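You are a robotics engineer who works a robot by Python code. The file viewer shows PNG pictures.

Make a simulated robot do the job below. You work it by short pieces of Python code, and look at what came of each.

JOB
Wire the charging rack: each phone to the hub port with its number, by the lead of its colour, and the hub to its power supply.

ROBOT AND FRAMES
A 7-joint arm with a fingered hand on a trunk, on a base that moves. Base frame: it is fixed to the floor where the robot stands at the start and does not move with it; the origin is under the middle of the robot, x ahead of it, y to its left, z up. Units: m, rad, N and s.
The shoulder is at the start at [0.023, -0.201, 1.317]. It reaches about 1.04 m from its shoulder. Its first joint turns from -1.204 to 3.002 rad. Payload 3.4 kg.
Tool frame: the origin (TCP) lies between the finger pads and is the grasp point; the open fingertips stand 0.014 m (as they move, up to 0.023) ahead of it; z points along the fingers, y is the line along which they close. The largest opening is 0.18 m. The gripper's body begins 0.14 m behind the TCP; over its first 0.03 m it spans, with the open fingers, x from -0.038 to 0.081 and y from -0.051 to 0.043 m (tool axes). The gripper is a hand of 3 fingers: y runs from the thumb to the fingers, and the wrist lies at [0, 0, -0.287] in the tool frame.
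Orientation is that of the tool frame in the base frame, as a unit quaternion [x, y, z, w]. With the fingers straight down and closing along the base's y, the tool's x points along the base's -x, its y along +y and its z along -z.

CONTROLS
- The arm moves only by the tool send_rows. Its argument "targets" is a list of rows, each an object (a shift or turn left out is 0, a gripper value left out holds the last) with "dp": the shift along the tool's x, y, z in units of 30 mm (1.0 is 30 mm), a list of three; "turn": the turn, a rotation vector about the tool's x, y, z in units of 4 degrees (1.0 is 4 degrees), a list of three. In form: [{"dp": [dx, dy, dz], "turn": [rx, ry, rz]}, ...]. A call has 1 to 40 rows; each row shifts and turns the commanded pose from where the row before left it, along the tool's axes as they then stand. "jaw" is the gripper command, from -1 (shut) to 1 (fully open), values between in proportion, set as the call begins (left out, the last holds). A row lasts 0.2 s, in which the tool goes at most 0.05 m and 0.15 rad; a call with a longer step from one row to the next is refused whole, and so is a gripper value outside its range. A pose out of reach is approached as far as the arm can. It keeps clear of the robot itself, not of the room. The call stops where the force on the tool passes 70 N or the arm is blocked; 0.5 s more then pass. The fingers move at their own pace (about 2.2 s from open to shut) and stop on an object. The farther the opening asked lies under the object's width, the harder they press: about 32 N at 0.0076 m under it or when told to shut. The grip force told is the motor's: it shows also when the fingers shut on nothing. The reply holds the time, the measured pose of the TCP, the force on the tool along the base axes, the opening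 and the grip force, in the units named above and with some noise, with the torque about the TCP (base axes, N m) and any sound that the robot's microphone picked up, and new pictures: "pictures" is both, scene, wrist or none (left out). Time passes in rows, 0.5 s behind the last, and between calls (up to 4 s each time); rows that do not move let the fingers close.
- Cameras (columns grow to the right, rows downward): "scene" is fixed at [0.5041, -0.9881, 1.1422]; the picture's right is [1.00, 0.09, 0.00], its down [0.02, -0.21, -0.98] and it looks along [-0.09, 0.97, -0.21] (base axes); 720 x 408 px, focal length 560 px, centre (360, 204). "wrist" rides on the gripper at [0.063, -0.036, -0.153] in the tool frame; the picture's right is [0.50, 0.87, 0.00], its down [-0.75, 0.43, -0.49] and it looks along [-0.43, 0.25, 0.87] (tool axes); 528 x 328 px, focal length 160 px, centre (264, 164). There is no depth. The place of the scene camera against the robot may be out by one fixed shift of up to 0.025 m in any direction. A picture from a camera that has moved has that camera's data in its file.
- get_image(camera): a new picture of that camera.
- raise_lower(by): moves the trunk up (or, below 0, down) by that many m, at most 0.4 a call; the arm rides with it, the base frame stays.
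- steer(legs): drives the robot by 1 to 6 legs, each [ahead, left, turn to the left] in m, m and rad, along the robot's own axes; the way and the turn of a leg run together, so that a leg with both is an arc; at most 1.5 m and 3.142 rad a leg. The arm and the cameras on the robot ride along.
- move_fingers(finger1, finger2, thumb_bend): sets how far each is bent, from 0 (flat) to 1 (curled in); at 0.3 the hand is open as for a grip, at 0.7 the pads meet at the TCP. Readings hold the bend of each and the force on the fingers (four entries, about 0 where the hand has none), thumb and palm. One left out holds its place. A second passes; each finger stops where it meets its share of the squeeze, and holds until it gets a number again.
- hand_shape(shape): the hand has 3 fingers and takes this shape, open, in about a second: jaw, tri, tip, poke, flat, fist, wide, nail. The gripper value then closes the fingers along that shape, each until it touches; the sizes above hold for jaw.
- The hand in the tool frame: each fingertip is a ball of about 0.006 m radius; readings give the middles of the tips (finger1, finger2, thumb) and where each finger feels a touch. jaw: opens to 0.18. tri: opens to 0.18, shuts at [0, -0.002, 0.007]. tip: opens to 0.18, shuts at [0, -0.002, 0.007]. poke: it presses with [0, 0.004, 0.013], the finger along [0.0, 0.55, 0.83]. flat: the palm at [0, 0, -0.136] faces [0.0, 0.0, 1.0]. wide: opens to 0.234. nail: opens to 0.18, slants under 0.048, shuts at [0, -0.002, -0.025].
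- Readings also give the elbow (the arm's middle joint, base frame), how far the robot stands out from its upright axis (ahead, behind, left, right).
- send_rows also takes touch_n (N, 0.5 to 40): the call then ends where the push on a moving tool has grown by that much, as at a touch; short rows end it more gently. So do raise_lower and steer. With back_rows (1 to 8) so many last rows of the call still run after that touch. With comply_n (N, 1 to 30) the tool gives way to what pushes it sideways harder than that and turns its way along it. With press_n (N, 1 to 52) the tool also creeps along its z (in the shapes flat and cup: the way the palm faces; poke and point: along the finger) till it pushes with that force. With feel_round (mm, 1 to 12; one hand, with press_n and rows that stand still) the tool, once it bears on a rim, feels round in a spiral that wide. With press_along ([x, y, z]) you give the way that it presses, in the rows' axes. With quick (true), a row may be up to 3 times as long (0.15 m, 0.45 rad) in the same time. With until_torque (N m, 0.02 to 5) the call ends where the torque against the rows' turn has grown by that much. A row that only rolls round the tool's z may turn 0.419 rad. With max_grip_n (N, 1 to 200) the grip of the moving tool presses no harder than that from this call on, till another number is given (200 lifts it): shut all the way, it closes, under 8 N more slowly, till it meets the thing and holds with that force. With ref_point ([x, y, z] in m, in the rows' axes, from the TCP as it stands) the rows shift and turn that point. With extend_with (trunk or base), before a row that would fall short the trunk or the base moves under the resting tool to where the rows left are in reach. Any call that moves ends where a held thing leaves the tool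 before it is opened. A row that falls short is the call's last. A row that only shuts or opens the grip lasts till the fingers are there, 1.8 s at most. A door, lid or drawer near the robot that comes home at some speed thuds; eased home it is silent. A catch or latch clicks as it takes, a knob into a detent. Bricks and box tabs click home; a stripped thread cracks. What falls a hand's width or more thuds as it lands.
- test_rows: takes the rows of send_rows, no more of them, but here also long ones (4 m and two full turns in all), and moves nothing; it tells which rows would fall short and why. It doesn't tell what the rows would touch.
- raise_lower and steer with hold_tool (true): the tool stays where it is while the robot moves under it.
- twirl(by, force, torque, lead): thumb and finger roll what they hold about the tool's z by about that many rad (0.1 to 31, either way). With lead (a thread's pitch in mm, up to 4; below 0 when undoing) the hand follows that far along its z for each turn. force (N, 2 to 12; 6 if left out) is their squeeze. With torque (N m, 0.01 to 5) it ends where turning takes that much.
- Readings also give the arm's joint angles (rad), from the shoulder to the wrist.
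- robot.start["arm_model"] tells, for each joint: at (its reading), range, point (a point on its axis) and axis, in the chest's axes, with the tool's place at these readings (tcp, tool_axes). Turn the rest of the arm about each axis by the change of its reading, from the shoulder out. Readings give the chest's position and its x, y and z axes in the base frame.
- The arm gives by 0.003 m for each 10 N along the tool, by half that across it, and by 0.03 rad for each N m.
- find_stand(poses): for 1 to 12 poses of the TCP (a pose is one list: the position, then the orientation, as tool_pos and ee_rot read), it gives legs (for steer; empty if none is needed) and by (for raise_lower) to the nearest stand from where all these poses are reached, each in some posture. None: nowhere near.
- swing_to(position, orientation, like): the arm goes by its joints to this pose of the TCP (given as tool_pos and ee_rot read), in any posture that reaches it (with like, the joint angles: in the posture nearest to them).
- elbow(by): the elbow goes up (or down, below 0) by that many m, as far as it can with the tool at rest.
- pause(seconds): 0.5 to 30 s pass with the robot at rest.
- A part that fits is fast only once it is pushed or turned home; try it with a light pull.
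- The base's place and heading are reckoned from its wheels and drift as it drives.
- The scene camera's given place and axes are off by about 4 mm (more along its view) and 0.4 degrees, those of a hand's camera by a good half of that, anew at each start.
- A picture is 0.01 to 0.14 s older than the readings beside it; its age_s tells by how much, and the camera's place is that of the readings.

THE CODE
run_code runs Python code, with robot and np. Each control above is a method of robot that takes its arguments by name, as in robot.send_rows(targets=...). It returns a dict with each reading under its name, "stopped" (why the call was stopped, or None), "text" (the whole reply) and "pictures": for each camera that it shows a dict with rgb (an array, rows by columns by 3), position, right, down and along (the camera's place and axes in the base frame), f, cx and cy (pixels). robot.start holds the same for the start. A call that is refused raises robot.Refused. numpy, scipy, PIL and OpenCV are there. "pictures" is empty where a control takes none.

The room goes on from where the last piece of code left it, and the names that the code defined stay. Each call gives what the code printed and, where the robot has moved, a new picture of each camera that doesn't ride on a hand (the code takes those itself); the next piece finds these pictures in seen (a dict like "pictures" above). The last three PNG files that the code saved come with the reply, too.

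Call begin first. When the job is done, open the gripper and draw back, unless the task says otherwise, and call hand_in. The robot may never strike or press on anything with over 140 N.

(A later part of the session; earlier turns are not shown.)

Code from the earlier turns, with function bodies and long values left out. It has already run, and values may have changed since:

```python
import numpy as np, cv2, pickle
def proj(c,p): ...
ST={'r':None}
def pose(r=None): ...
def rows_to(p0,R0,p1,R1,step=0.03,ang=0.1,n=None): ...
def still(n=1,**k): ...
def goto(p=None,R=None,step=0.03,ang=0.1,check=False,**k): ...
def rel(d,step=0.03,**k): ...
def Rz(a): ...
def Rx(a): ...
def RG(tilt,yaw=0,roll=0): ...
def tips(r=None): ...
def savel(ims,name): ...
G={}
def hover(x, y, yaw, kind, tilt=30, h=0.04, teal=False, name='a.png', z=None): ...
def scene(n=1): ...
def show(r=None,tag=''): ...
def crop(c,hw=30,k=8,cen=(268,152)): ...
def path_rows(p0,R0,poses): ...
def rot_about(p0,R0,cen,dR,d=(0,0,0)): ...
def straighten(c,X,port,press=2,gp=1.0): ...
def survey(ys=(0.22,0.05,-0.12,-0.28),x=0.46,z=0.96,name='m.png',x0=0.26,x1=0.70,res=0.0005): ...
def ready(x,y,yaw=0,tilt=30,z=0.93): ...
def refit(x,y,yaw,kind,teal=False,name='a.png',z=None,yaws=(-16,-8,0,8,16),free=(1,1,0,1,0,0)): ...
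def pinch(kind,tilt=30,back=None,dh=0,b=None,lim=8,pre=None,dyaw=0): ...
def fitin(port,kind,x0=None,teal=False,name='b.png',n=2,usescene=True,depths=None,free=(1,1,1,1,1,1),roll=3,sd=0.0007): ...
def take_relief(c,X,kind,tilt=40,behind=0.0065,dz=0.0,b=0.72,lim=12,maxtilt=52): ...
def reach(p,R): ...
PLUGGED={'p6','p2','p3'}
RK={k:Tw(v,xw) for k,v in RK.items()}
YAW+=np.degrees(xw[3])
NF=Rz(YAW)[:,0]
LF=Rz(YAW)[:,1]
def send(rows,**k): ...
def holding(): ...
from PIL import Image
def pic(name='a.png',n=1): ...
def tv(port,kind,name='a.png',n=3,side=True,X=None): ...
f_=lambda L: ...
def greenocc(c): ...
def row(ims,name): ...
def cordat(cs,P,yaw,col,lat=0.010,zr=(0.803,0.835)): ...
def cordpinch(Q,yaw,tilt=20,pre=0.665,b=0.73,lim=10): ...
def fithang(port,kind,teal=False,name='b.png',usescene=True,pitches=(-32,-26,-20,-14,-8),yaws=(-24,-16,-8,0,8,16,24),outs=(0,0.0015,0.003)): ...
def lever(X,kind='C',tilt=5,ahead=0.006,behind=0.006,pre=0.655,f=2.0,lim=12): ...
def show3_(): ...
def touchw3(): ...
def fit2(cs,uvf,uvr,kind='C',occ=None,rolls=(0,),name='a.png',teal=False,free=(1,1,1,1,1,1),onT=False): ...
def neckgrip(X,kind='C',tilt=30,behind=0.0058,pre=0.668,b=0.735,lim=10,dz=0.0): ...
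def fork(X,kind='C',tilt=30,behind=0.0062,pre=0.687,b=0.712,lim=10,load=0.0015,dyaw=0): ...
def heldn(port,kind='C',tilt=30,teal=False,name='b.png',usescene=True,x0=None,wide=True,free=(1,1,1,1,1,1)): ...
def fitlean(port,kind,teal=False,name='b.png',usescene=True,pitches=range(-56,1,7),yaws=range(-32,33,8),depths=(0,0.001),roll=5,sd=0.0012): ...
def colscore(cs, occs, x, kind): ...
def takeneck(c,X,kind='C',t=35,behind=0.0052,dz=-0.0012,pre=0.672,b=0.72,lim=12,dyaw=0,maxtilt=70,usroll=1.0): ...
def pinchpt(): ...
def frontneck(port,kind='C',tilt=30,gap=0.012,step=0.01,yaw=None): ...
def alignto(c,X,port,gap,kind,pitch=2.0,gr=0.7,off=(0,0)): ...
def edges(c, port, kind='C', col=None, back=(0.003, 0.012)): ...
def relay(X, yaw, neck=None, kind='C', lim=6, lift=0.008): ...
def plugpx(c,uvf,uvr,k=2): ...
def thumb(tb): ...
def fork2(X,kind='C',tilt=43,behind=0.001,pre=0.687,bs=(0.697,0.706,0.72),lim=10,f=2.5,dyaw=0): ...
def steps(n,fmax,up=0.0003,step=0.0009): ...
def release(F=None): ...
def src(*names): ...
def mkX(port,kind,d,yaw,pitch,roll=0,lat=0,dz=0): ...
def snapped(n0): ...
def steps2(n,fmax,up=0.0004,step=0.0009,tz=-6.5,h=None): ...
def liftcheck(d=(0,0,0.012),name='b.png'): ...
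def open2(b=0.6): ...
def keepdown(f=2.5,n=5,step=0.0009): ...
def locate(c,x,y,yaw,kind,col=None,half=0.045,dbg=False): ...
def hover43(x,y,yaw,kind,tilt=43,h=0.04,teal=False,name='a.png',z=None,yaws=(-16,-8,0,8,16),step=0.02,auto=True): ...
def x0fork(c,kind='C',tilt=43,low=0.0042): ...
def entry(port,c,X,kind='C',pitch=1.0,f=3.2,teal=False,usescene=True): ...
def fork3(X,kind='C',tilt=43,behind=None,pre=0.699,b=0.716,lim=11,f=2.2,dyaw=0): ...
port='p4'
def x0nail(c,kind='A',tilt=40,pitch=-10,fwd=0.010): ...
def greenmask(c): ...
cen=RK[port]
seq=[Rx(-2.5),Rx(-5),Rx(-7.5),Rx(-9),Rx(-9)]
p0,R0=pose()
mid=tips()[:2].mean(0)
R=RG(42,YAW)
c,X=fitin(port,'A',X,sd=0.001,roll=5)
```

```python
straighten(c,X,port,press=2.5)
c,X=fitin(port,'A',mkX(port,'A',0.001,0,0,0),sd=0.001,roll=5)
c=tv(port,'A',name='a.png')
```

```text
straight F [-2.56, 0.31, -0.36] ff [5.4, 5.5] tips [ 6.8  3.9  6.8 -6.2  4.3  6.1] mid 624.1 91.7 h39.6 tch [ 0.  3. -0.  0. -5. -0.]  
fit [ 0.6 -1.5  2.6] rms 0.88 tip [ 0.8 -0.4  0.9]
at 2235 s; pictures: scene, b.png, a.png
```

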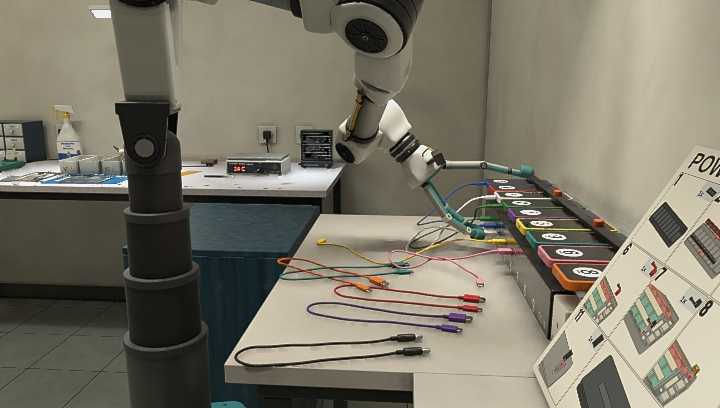

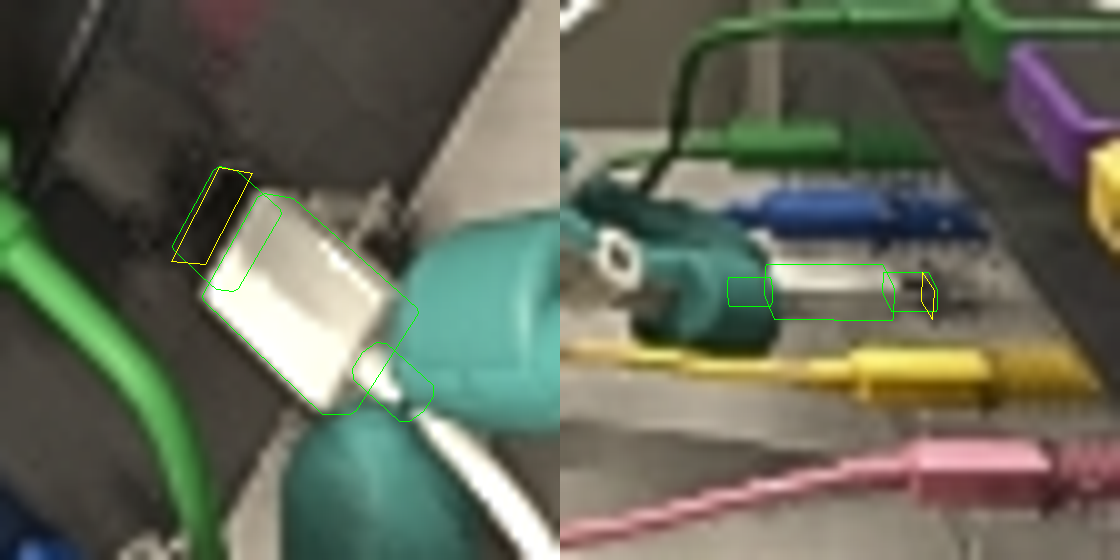

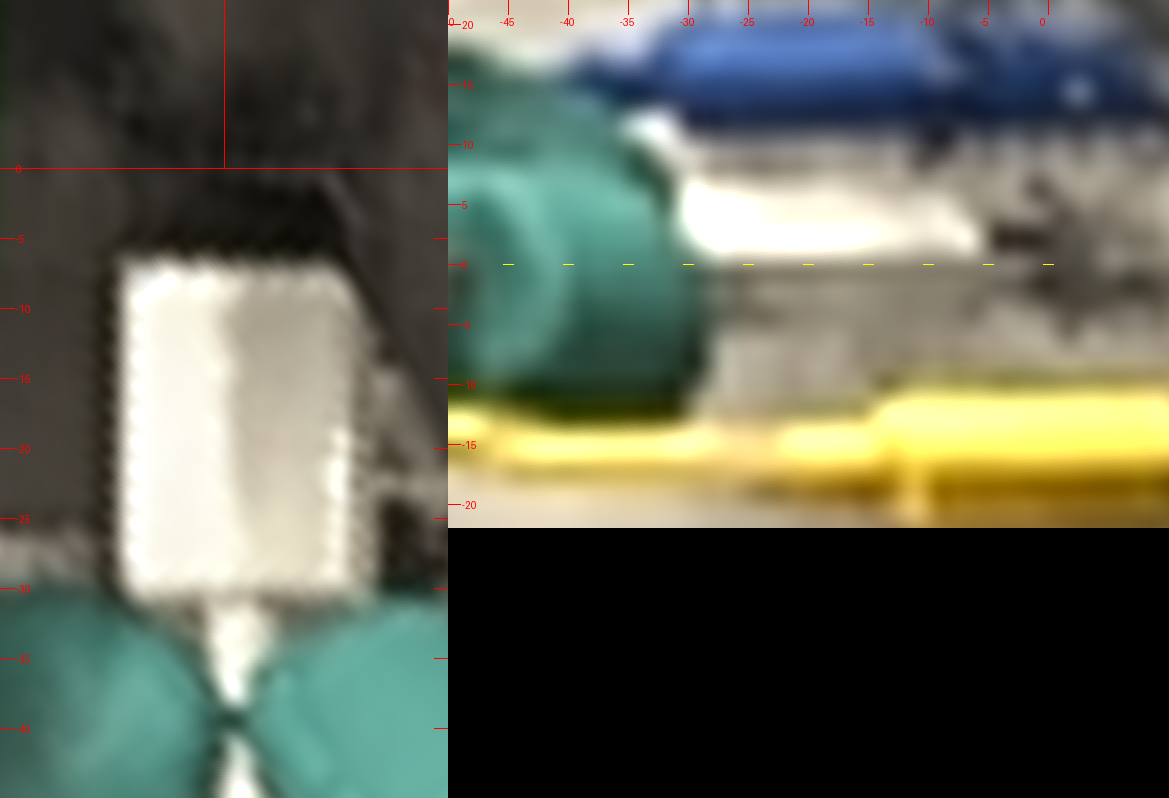

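```python
ok=steps2(8,7.5,up=0.0003,h=RK[port][2]+0.0005,step=0.001)
c=tv(port,'A',name='a.png')
```

```text
q0 F [-3.51, 0.24, 0.43] ff [5.6, 5.5] tips [ 6.8  3.9  6.8 -6.2  4.3  6.1] mid 624.3 92.0 h41.4 tch [ 0.  4. -1.  1. -4. -0.]  
q1 F [-3.91, 0.4, 0.26] ff [5.7, 6.3] tips [ 6.8  4.5  5.8 -6.2  4.3  6.1] mid 626.1 91.8 h39.7 tch [ 2.  3. -0.  1. -3. -0.]  
q2 F [-4.21, -0.03, 0.24] ff [5.9, 6.4] tips [ 6.8  4.5  5.8 -6.2  4.3  6.1] mid 624.7 91.4 h41.0 tch [ 1.  4. -1.  1. -3. -1.]  
q3 F [-5.37, -0.09, 0.3] ff [5.1, 6.5] tips [ 8.5  3.5  6.5 -4.8  4.9  6.2] mid 625.6 89.6 h40.9 tch [ 4.  2. -1.  2. -2. -2.]  
q4 F [-5.59, -0.62, 0.14] ff [5.8, 7.4] tips [ 8.5  3.5  6.5 -5.8  6.3  5. ] mid 626.9 90.2 h39.7 tch [ 3.  0. -1.  4. -3. -2.]  
q5 F [-6.53, -0.86, -0.09] ff [6.4, 7.6] tips [ 9.5  4.7  5.4 -5.   6.9  5.5] mid 626.7 89.8 h39.7 tch [ 5.  2. -3.  3. -2. -1.]  
q6 F [-7.47, -0.64, -0.52] ff [6.7, 8.5] tips [ 8.   4.1  6.5 -5.   6.9  5.5] mid 627.8 90.2 h41.1 tch [ 4.  1. -3.  4. -3. -4.]  
q7 F [-8.52, -0.85, -0.2] ff [6.5, 8.5] tips [ 9.   6.   5.7 -5.4  8.4  5.8] mid 626.9 89.8 h39.7 tch [ 5.  1. -2.  4. -2. -1.]
at 2244 s; pictures: scene, a.png
```

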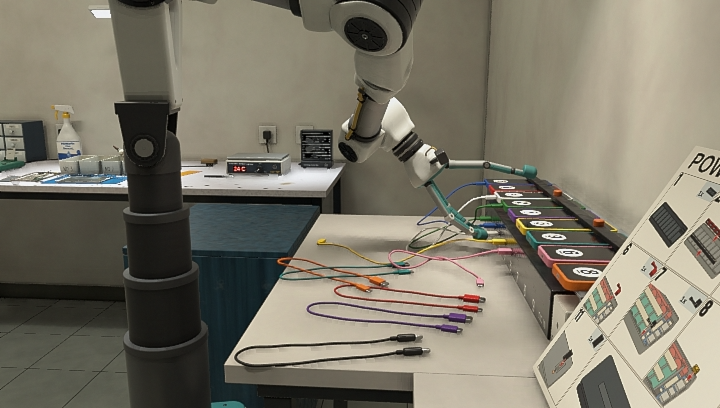

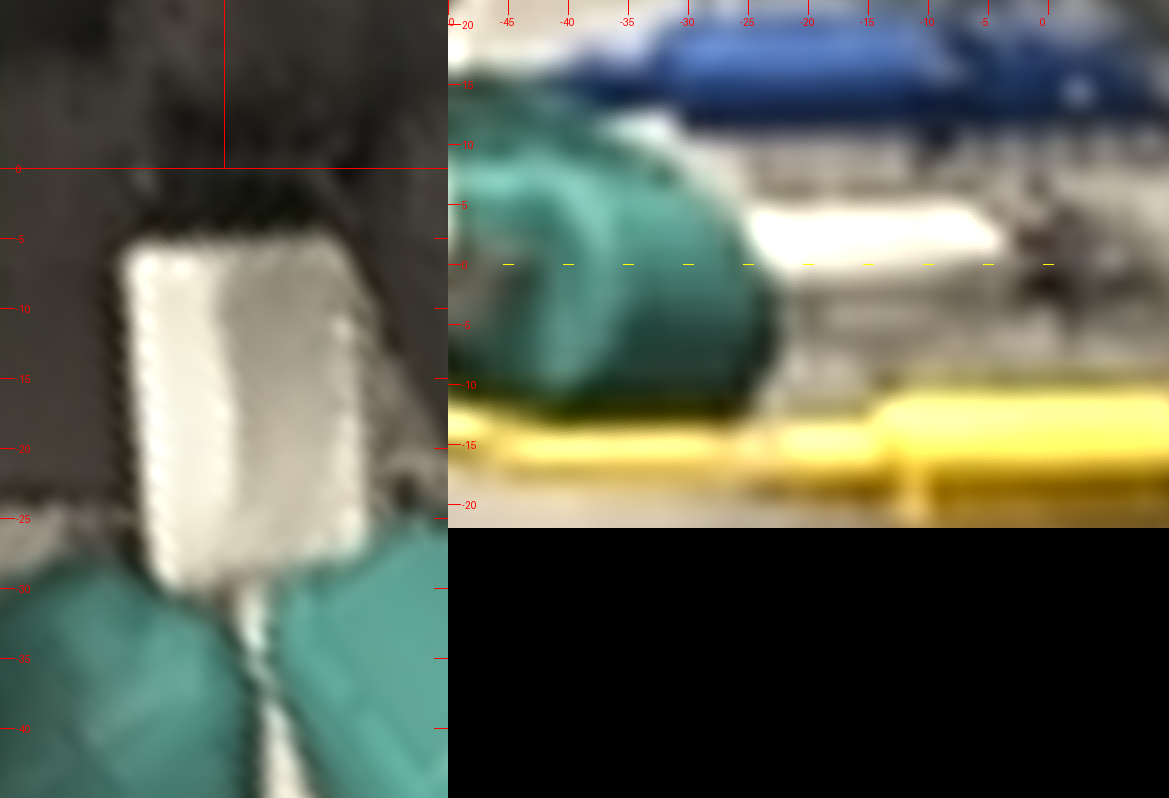

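```python
rel(LF*0.0022,step=0.0008); show(wait())
ok=steps2(10,13,up=0.0003,h=RK[port][2]+0.0005,step=0.001)
c=tv(port,'A',name='a.png')
```

```text
F [-7.42, -1.66, -0.6] ff [7.5, 6.7] tips [ 9.   6.   5.7 -5.2  7.   5.8] mid 627.9 91.2 h39.0 tch [ 7.  2. -2.  2. -2. -3.]  
q0 F [-8.5, -2.07, -0.26] ff [7.4, 7.0] tips [ 9.   6.5  6.6 -5.8  7.6  6.6] mid 628.4 91.6 h38.2 tch [ 6.  0. -2.  2. -2. -3.]  
q1 F [-8.25, -1.23, -0.57] ff [7.4, 6.7] tips [ 9.   6.5  6.6 -4.6  8.8  6. ] mid 628.0 89.9 h39.6 tch [ 5. -0. -3.  3. -2. -3.]  
q2 F [-9.14, -1.66, -0.27] ff [6.9, 7.6] tips [ 8.6  7.1  6.  -4.6  8.8  6. ] mid 627.9 89.8 h39.9 tch [ 5.  0. -3.  3. -1. -2.]  
q3 F [-9.65, -1.24, -0.74] ff [7.9, 7.7] tips [ 8.6  7.1  6.  -4.6  8.8  6. ] mid 629.7 92.0 h41.1 tch [ 5. -1. -3.  3. -2. -3.]  
q4 F [-10.14, -1.18, -0.83] ff [7.7, 8.0] tips [ 8.8  8.3  6.8 -5.3 10.4  5.8] mid 629.3 92.0 h39.9 tch [ 5.  1. -2.  5. -2. -2.]  
   >> heard: snap
q5 F [-8.28, -0.91, -0.53] ff [6.3, 7.6] tips [ 9.4  7.1  6.  -3.8 11.   6.2] mid 631.2 89.9 h40.3 tch [ 4.  2. -4.  5. -1. -1.]  
SNAP
at 2250 s; pictures: scene, a.png
```

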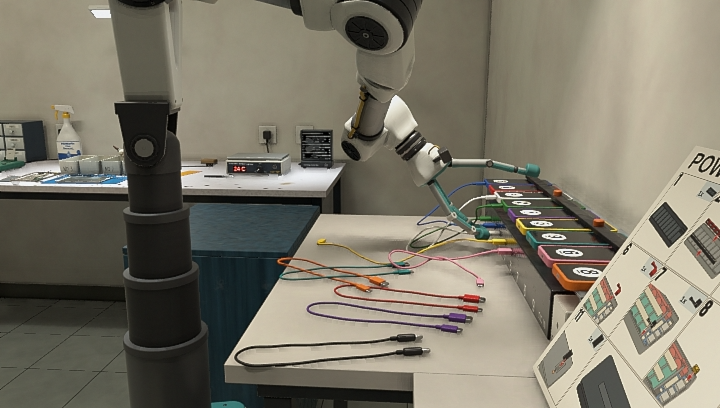

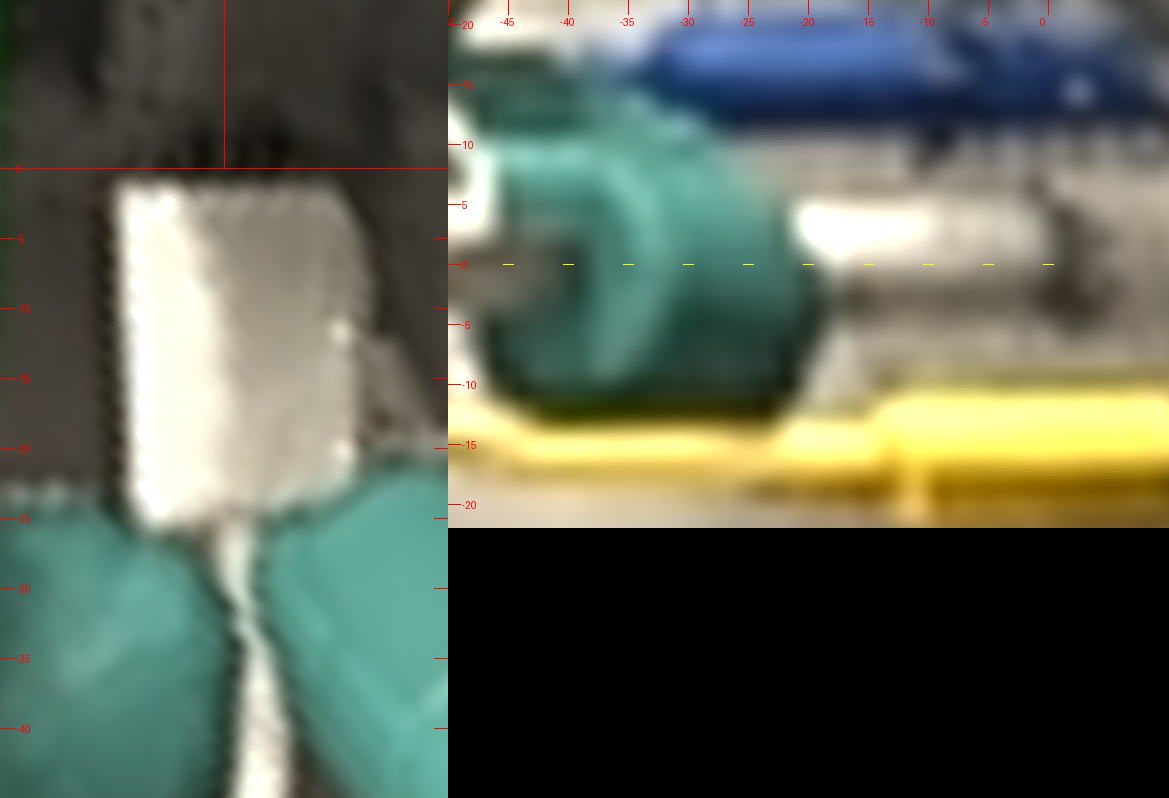

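```python
ok=steps2(3,10.8,up=0.0004,step=0.001)
def releaseA(side=-0.025):
    F=-ST['r']['mean force'][0]
    if F>2: rel(-NF*0.00065*F+[0,0,-0.00025*F],step=0.002)
    show(wait(),'eased');open2(0.655);rel([-0.002,0,0.016],step=0.005);still(1)
releaseA(); PLUGGED.add('p4')
c=tv(port,'A',name='a.png')
rel([-0.025,-0.02,0.005],step=0.008); rel([-0.01,-0.015,0.03],step=0.008); rel([-0.02,0,0.06],step=0.015); open2(); still(1)
c=pic('b.png')
```

```text
q0 F [-8.91, -0.63, -0.71] ff [6.7, 8.1] tips [ 9.4  7.1  6.  -3.8 11.   6.2] mid 632.2 89.8 h41.3 tch [ 5.  1. -4.  5. -1. -0.]  
q1 F [-8.7, -1.22, -0.39] ff [6.7, 8.0] tips [ 9.4  7.1  6.  -3.8 11.   6.2] mid 632.2 89.8 h41.3 tch [ 4.  0. -4.  4. -0. -1.]  
q2 F [-10.16, -1.28, -0.55] ff [8.0, 8.2] tips [ 9.4  7.1  6.  -4.9 10.7  5.8] mid 633.2 92.5 h41.7 tch [ 5.  0. -4.  5. -1. -1.]  
eased F [-3.94, -0.59, -0.63] ff [4.9, 5.5] tips [ 8.4  5.5  5.3 -5.   8.5  5.5] mid 631.7 91.8 h42.2 tch [ 6.  1. -3.  3. -3. -1.]
at 2263 s; pictures: scene, a.png, b.png
```

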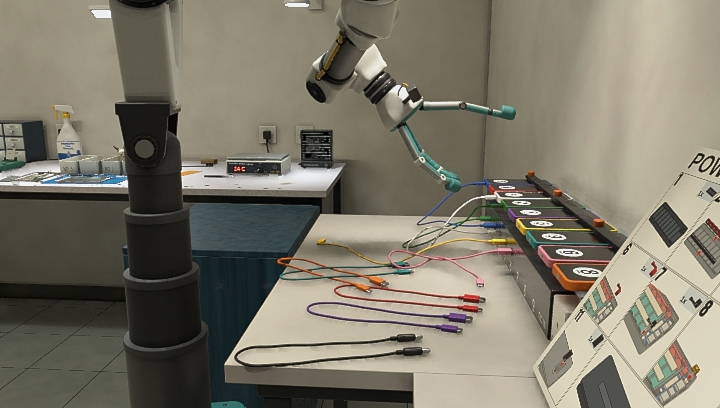

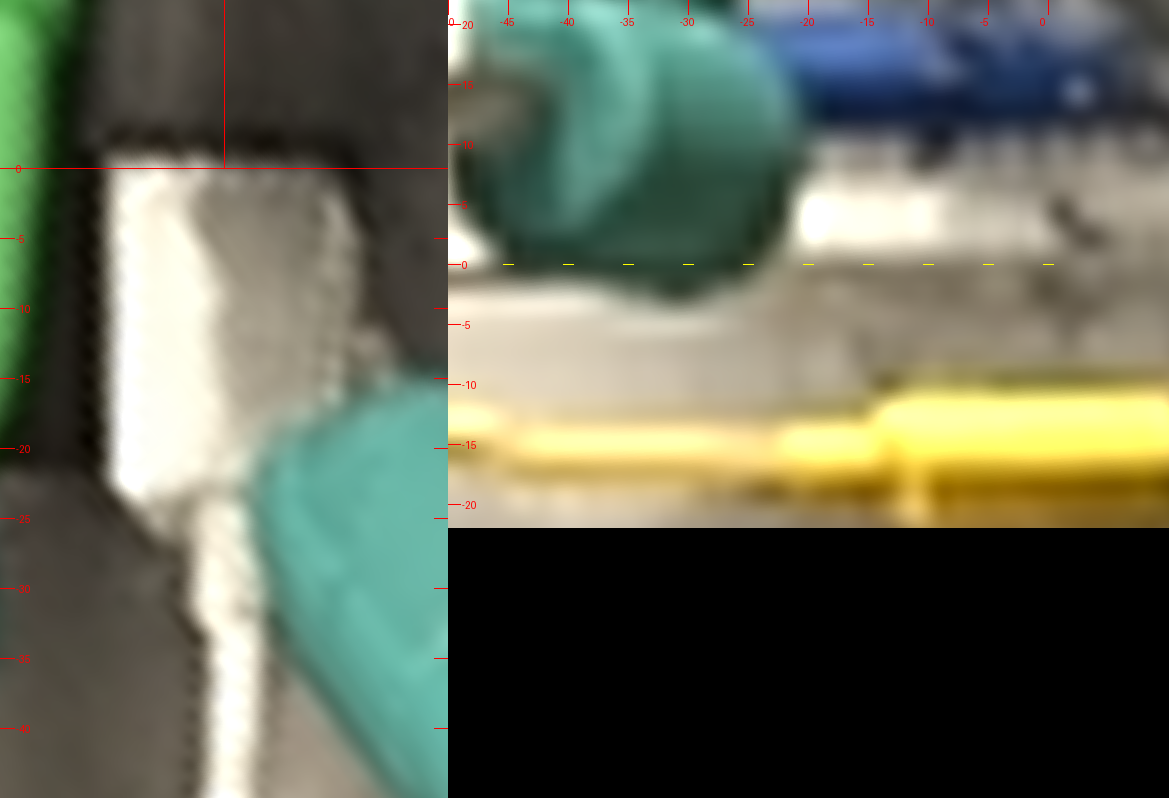

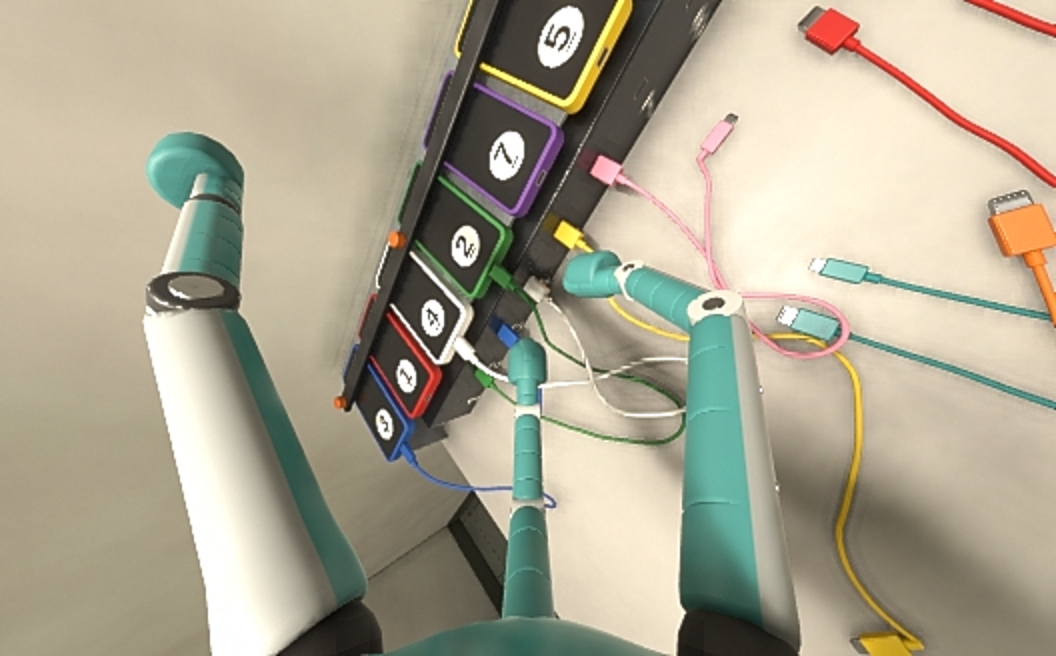

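```python
for p in [(0.52,-0.2,1.32),(0.45,0.0,1.33),(0.42,0.2,1.32)]: print(p,reach(np.array(p),RG(30,0)))
goto(np.array([0.53,-0.05,0.97]),RG(35,0),step=0.03,ang=0.07)
thumb(1.0)
G['col']='red'
X=hover(0.584,-0.165,-12,'A')
show()
```

```text
(0.52, -0.2, 1.32) would fall short: row 5, 6, 7, 8, 9, 10, 11, 12 (row 5: joint 4, 6 at its end (1 is at the shoulder); short by 0.025 m and 0.017 rad; another posture of the arm reaches the last pose; with extend_with the robot looks for a place from which the rows are in reach)
(0.45, 0.0, 1.33) would fall short: row 5, 6, 7, 8, 9, 10, 11, 12 (row 5: joint 4, 6 at its end (1 is at the shoulder); short by 0.008 m and 0.0 rad; another posture of the arm reaches the last pose; with extend_with the robot looks for a place from which the rows are in reach)
(0.42, 0.2, 1.32) every row is in reach
plug [  0.5956  -0.1668   0.8048 -13.1825   0.       0.    ] rms 0.44 mid [ 0.5846 -0.1643  0.8048] joints [1.386, 1.131, -2.129, 2.178, 0.461, -1.18, -1.199]
 F [0.28, -0.22, -0.12] ff [0.1, 0.0] tips [ 24.8  15.2   6.  -23.8  14.    6.9] mid 575.3 -168.2 h35.5 tch [nan nan nan nan nan nan]
at 2272 s; pictures: scene, a.png
```

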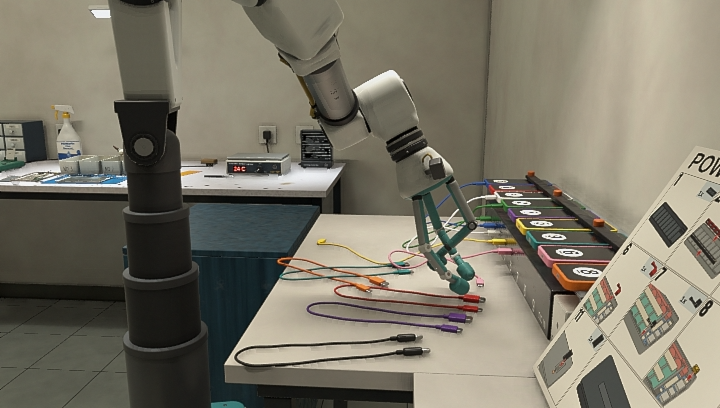

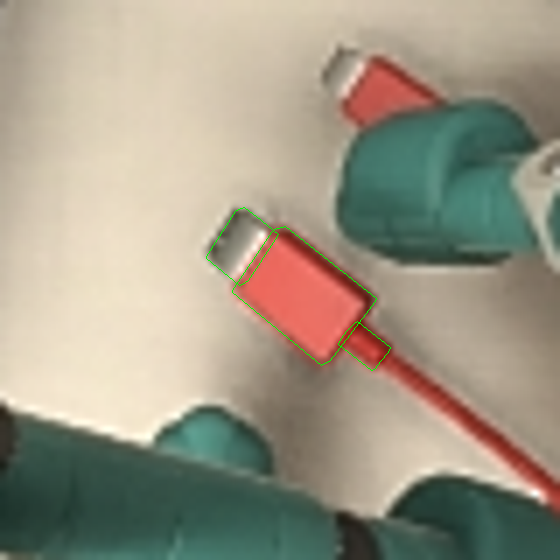

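```python
p0,R0=pose()
def testpath(ps):
    rows=[];p,R=pose()
    for q_,Rq in ps: rows+=rows_to(p,R,np.array(q_),Rq,step=0.1,ang=0.25);p,R=np.array(q_),Rq
    r=robot.test_rows(targets=rows);return len(rows),r['text'][:330]
for t,x in [(30,0.58),(45,0.58),(60,0.6),(15,0.56),(45,0.55)]:
    print(t,x,testpath([((x,-0.2,1.1),RG(t,0)),((x,-0.2,1.32),RG(t,0)),((x-0.02,0,1.33),RG(t,0)),((0.44,0.2,1.33),RG(t,0))]))
print(ST['r'].get('chest'), [k for k in ST['r'].keys()])
```

```text
30 0.58 (12, 'every row is in reach\nfingertips at the last pose, as now bent (base frame): [[0.429, 0.178, 1.317], [0.43, 0.227, 1.318], [0.374, 0.202, 1.337]]')
45 0.58 (12, 'would fall short: row 4, 5, 6, 7, 8, 9, 10, 11, 12 (row 4: joint 4, 6 at its end (1 is at the shoulder); short by 0.075 m and 0.0 rad; another posture of the arm reaches the last pose; with extend_with the robot looks for a place from which the rows are in reach)\nfingertips at the last pose, as now bent (base frame): [[0.433, 0.')
60 0.6 (12, 'would fall short: row 3, 4, 5, 6, 7, 8, 9, 10, 11, 12 (row 3: joint 4, 7 at its end (1 is at the shoulder); short by 0.008 m and 0.017 rad; another posture of the arm reaches the last pose; with extend_with the robot looks for a place from which the rows are in reach)\nfingertips at the last pose, as now bent (base frame): [[0.43')
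15 0.56 (12, 'every row is in reach\nfingertips at the last pose, as now bent (base frame): [[0.426, 0.178, 1.32], [0.427, 0.227, 1.32], [0.377, 0.202, 1.353]]')
45 0.55 (12, 'would fall short: row 3, 4, 5, 6, 7, 8, 9, 10, 11, 12 (row 3: joint 4, 6, 7 at its end (1 is at the shoulder); short by 0.04 m and 0.052 rad; another posture of the arm reaches the last pose; with extend_with the robot looks for a place from which the rows are in reach)\nfingertips at the last pose, as now bent (base frame): [[0.')
None ['stopped', 'text', 't', 'tool_pos', 'ee_rot', 'force', 'mean force', 'moment', 'grip_width', 'grasp_force', 'shape', 'bend', 'finger forces', 'fingertips', 'joint angles', 'elbow', "joints allow a turn about the tool's z of", 'trunk travel left (down, up)', 'robot x, y, heading', 'stands out', 'chest position', 'chest axes', 'pictures']
at 2272 s; pictures: scene
```

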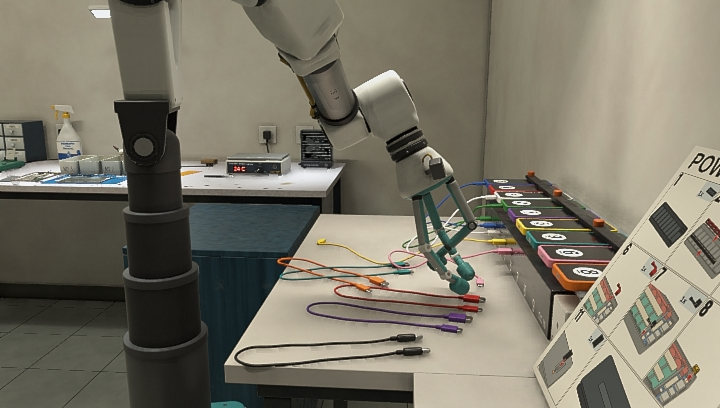

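```python
X=refit(0.5846,-0.1643,-13,'A')
pinch('A',tilt=30,back=0.0135,dh=-0.0012,lim=10); holding()
rel([0,0,0.01],step=0.003); show(wait(),'lift'); holding()
rel([-0.005,-0.005,0.03],step=0.008); show(wait(),'lift')
c=look(1); s=scene(1); uv=proj(s,tips()[:2].mean(0))
savel([crop(c,28,9),crop(s,28,9,cen=tuple(int(v) for v in uv))],'b.png')
```

```text
plug [  0.5956  -0.1668   0.8048 -13.0397   0.       0.    ] rms 0.44 mid [ 0.5846 -0.1643  0.8048] joints [1.386, 1.131, -2.129, 2.178, 0.461, -1.18, -1.199]
err [ 0.1 -1.3 -0.1]
pre F [-0.75, -0.2, 0.49] ff [0.0, 0.1] tips [ 15.5   8.7   6.3 -14.7   9.2   6.6] mid 578.2 -165.6 h9.8 tch [nan nan nan nan nan nan]  
closed F [-0.52, 0.53, 2.68] ff [6.3, 6.2] tips [ 9.8  3.5  8.1 -9.9  4.   8.3] mid 583.7 -163.9 h10.8 tch [ 0.  2. -8. -0. -2. -7.]  
lift F [0.37, -0.01, -0.2] ff [5.9, 5.9] tips [  9.9   5.3   7.3 -10.    5.9   8.5] mid 582.8 -164.6 h21.3 tch [ 1.  2. -8.  1. -2. -7.]  
lift F [0.01, 0.13, 0.0] ff [5.9, 5.9] tips [  9.9   5.3   7.3 -10.    5.9   8.5] mid 576.6 -169.3 h49.6 tch [ 2.  1. -8.  1. -3. -7.]
at 2282 s; pictures: scene, a.png, b.png
```

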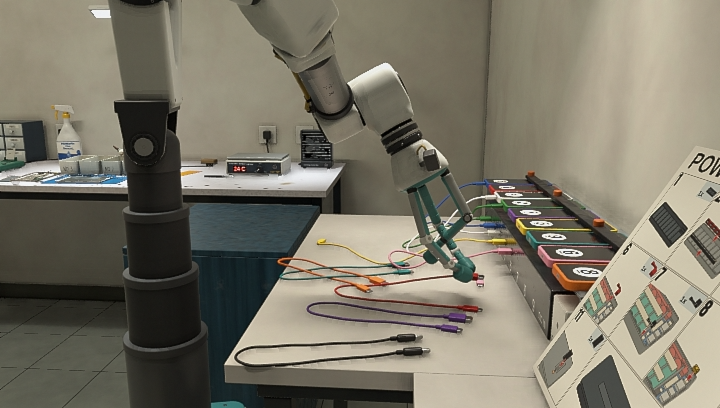

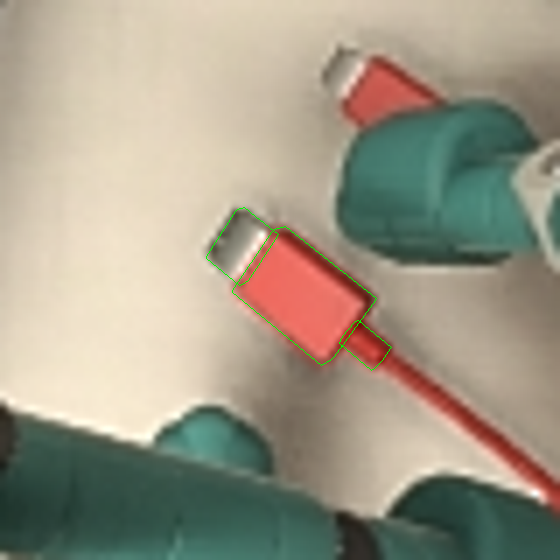

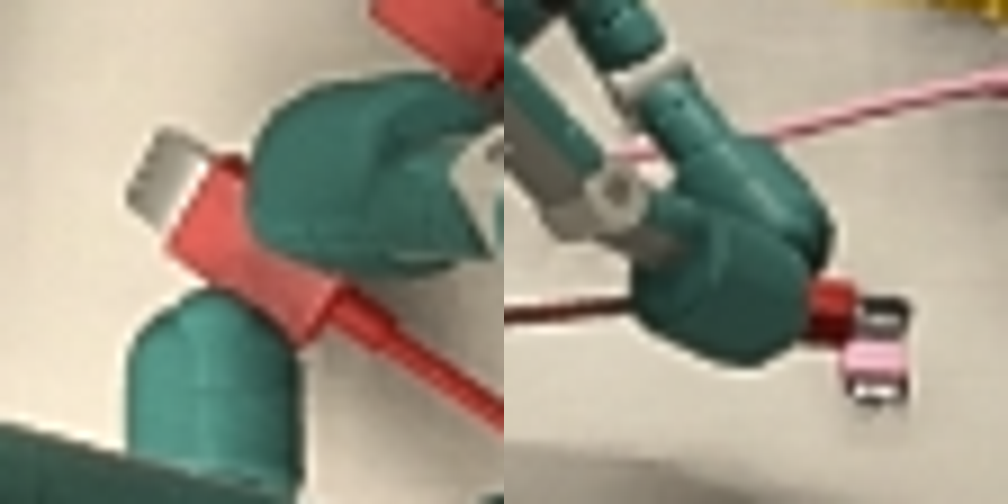

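```python
R=RG(30,-5)
goto(np.array([0.56,-0.22,0.99]),R,step=0.012,ang=0.05); show(wait(),'up'); holding()
s=scene(1); Image.fromarray(s['rgb'][130:400,220:580]).resize((1080,810),Image.LANCZOS).save('a.png')
c=look(1); savel([crop(c,28,9)],'b.png')
```

```text
up F [-0.3, -0.15, -0.3] ff [4.9, 4.7] tips [10.1  6.   7.8 -8.1  5.6  7.8] mid 560.9 -220.4 h180.5 tch [ 2.  2. -8. -0. -1. -8.]
at 2286 s; pictures: scene, a.png, b.png
```

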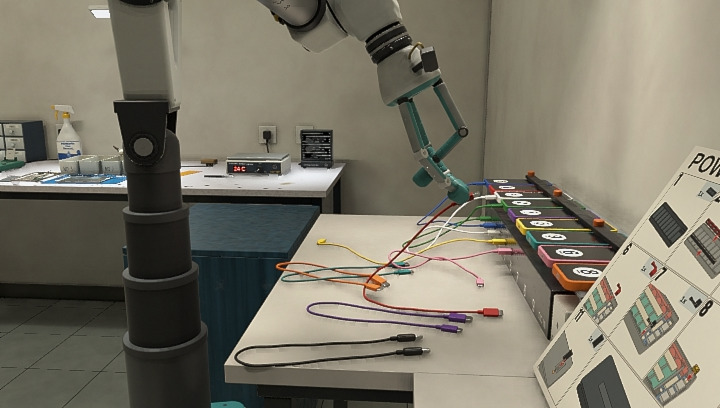

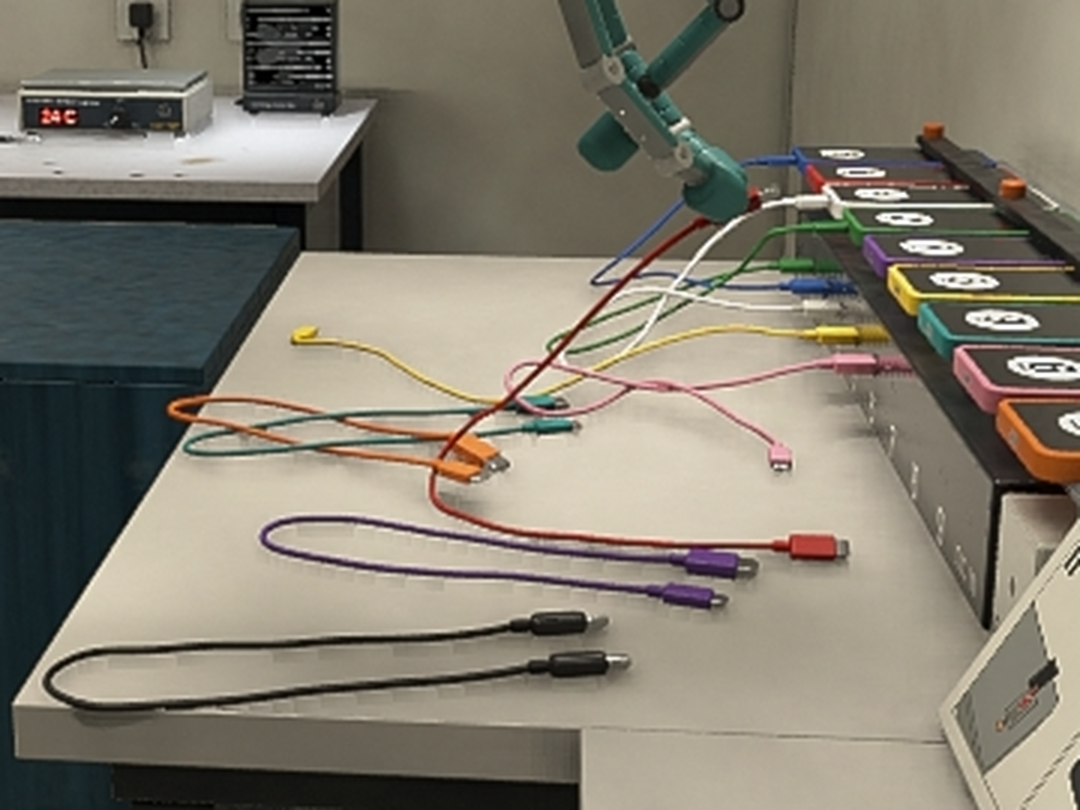

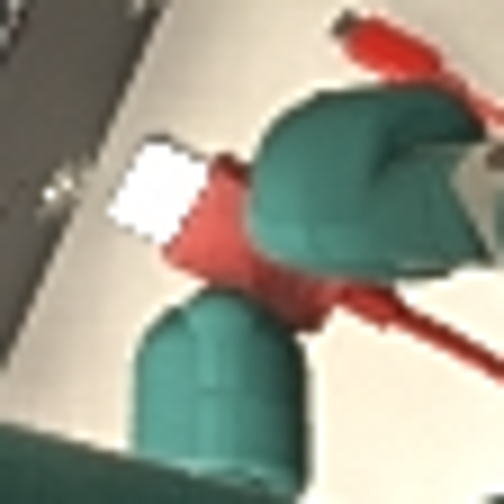

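```python
goto(np.array([0.58,-0.22,1.10]),RG(30,0),step=0.015,ang=0.05); show(tag='up'); holding()
s=scene(1); Image.fromarray(s['rgb'][60:380,220:580]).resize((900,800),Image.LANCZOS).save('a.png')
c=look(1); savel([crop(c,28,9)],'b.png')
```

```text
>> heard: thud
!! stopped in row 4: the held thing left the tool; the commanded pose is now the measured one
STOPPED stopped in row 4: the held thing left the tool; the commanded pose is now the measured one
up F [-0.3, -0.4, -0.5] ff [0.0, 0.1] tips [ 4.9  5.1  7.  -5.4  6.3  7. ] mid 563.4 -220.3 h205.5 tch [nan nan nan nan nan nan] STOP 
Traceback (most recent call last):
  File "code265", line 1, in <module>
    goto(np.array([0.58,-0.22,1.10]),RG(30,0),step=0.015,ang=0.05); show(tag='up'); holding()
                                                                                    ~~~~~~~^^
  File "code90", line 4, in holding
    if not ok: raise Exception('not holding')
               ^^^^^^^^^^^^^^^^^^^^^^^^^^^^^^
Exception: not holding
at 2287 s; pictures: scene
```

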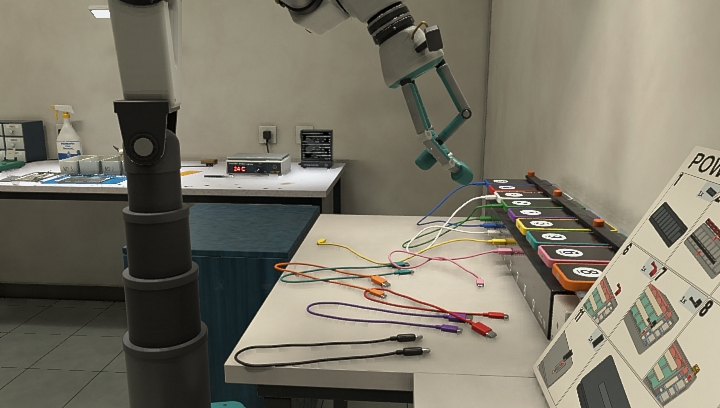

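```python
open2()
survey(ys=(-0.10,-0.24),x=0.46,z=0.98)
```

```text
at 2298 s; pictures: scene, m.png
```

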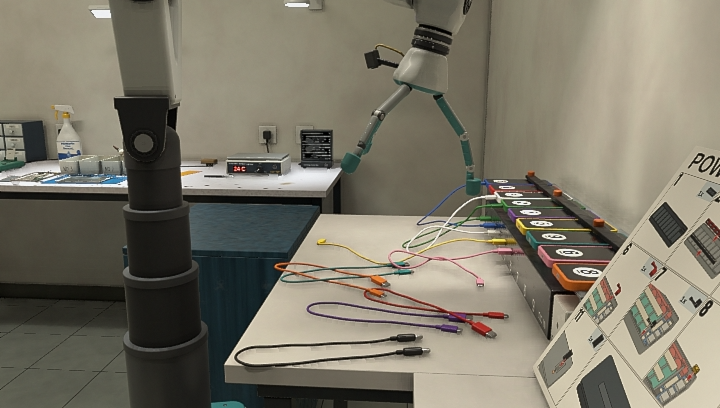

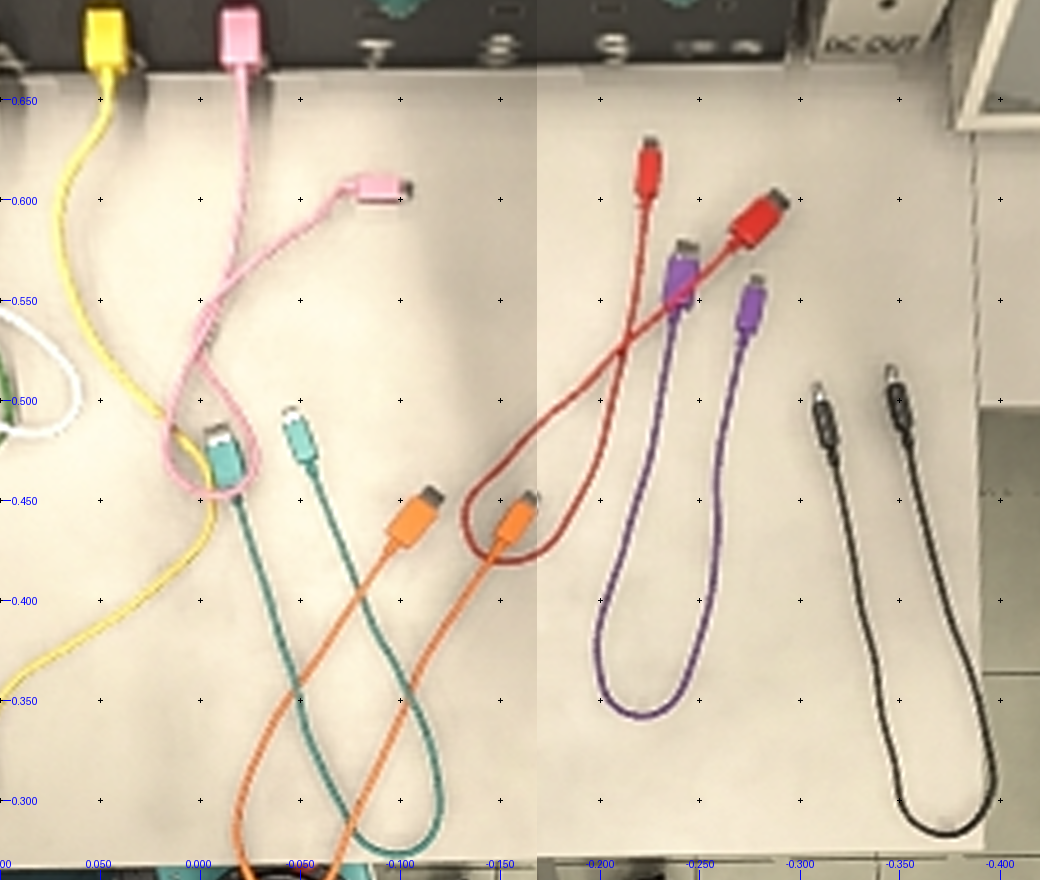

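```python
ready(0.44,-0.16,yaw=-33,tilt=30,z=0.93)
G['col']='orange'
X=hover(0.44,-0.157,-33,'C'); show()
```

```text
>> out of reach, approached as far as the arm can: row 15 (row 15: joint 4, 6 at its end (1 is at the shoulder); short by 0.004 m and 0.087 rad)
Traceback (most recent call last):
  File "code267", line 1, in <module>
    ready(0.44,-0.16,yaw=-33,tilt=30,z=0.93)
    ~~~~~^^^^^^^^^^^^^^^^^^^^^^^^^^^^^^^^^^^
  File "code89", line 23, in send
    if 'out of reach' in r['text']: raise Short(r['text'][-300:])
                                    ^^^^^^^^^^^^^^^^^^^^^^^^^^^^^
Short: t the tool's z of: [3.665, -2.269]
trunk travel left (down, up): [-0.429, 0.113]
robot x, y, heading: [-0.0046, 0.0305, 0.253]
stands out: [0.43, 0.289, 0.26, 0.589]
chest position: [0.0026, 0.0234, 1.3222]
chest axes: [[0.9685, 0.2487, -0.0095], [-0.2487, 0.9686, 0.0047], [0.0104, -0.0022, 0.9999]]
at 2307 s; pictures: scene
```

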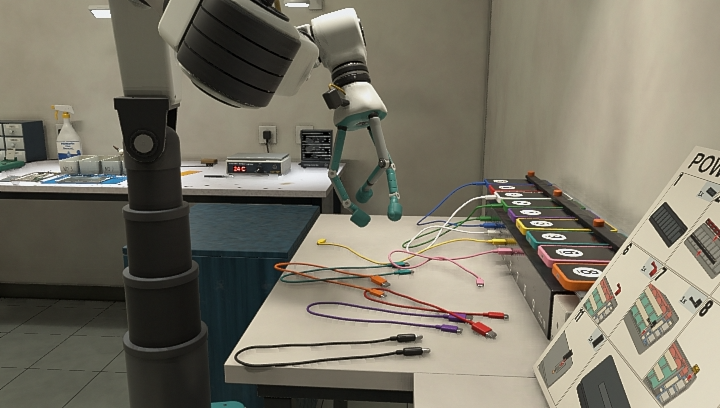

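```python
print(pose()[0],ST['r']['joint angles'],ST['r']['bend'],ST['r']['shape'])
for p,t,yw in [((0.43,-0.15,0.85),30,-33),((0.43,-0.15,0.815),30,-33),((0.38,-0.12,0.83),30,-33),((0.38,-0.12,0.83),43,-33),((0.48,-0.32,0.85),30,10),((0.48,-0.32,0.83),43,10),((0.53,-0.27,0.83),43,-10)]:
    print(p,t,yw,reach(np.array(p),RG(t,yw))[:200])
```

```text
[ 0.4465 -0.15    0.938 ] [0.794, 1.002, -1.269, 2.517, 0.761, -2.016, -0.66] [0.6, 0.6, 1.0] fingers
(0.43, -0.15, 0.85) 30 -33 every row is in reach
(0.43, -0.15, 0.815) 30 -33 every row is in reach
(0.38, -0.12, 0.83) 30 -33 every row is in reach
(0.38, -0.12, 0.83) 43 -33 would fall short: row 2 (row 2: joint 4, 6 at its end (1 is at the shoulder); short by 0.011 m and 0.035 rad; another posture of the arm reaches the last pose; with extend_with the robot looks for a p
(0.48, -0.32, 0.85) 30 10 every row is in reach
(0.48, -0.32, 0.83) 43 10 every row is in reach
(0.53, -0.27, 0.83) 43 -10 every row is in reach
at 2307 s; pictures: scene
```

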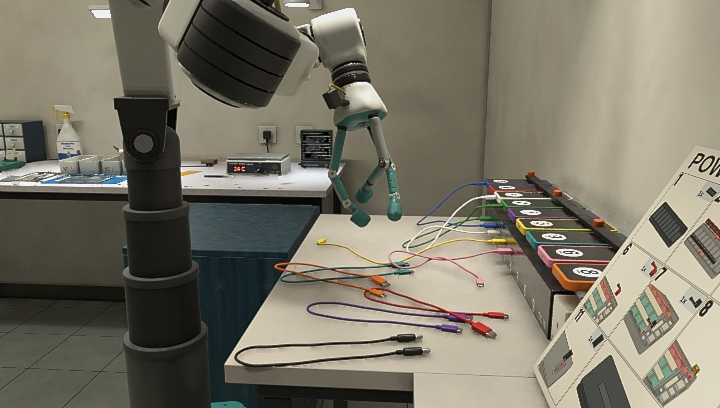

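```python
goto(np.array([0.445,-0.155,0.87]),RG(28,-33),step=0.02,ang=0.06)
G['col']='orange'
X=hover(0.44,-0.157,-33,'C'); show(); print(ST['r']['elbow'])
```

```text
plug [  0.446   -0.1622   0.8042 -35.1661   0.       0.    ] rms 0.37 mid [ 0.4377 -0.1564  0.8042] joints [0.651, 1.044, -1.524, 2.426, 0.286, -1.778, -0.897]
 F [0.17, -0.34, -0.18] ff [0.0, 0.0] tips [ 24.8  13.7   7.1 -24.8  14.2   6.9] mid 433.0 -152.9 h35.7 tch [nan nan nan nan nan nan]  
[0.2743, -0.4334, 1.1492]
at 2310 s; pictures: scene, a.png
```

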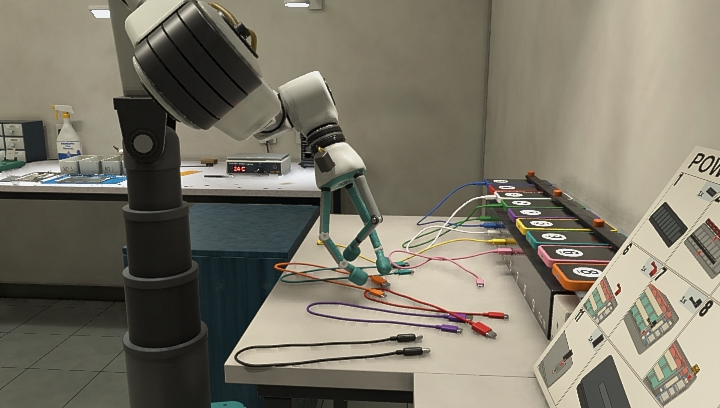

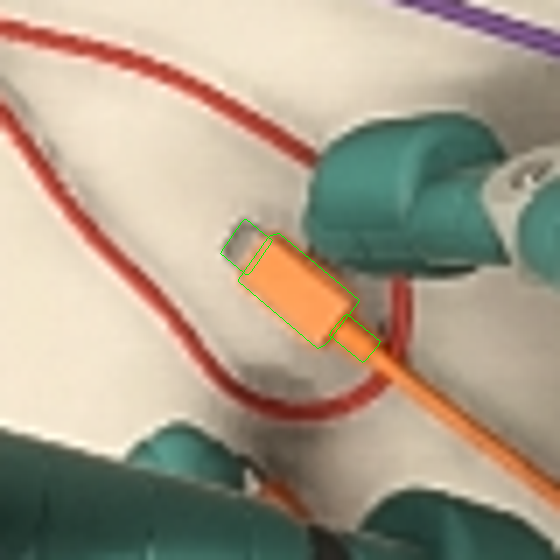

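```python
pinch('C',lim=7,back=0.011); holding()
rel([0,0,0.012],step=0.004)
p,R=pose()
goto(p+[-0.064,0.038,0],Rz(7)@R,step=0.008,ang=0.03); show(tag='back'); holding()
rel([0.008,-0.004,-0.008],step=0.004)
rel([0,0,-0.007],step=0.0015,touch_n=1.2); open2(0.64); rel([0,0,0.03],step=0.008); open2(); still(1)
c=pic('a.png')
```

```text
err [-0.4  0.6  0.3]
pre F [-0.16, -0.14, -0.17] ff [0.0, 0.0] tips [ 14.    8.2   7.5 -13.6   7.5   6.8] mid 434.2 -153.9 h10.0 tch [nan nan nan nan nan nan]  
closed F [-0.46, 0.3, 2.48] ff [4.1, 4.4] tips [ 7.4  3.4  7.  -9.9  4.2  8.5] mid 438.1 -155.9 h12.3 tch [ 2.  1. -7. -1. -3. -7.]  
back F [-0.2, 0.0, 1.0] ff [3.1, 3.3] tips [ 6.9  5.1  7.8 -9.5  5.   8.7] mid 373.2 -117.6 h21.4 tch [ 2.  2. -7.  0. -2. -8.]
at 2326 s; pictures: scene, a.png
```

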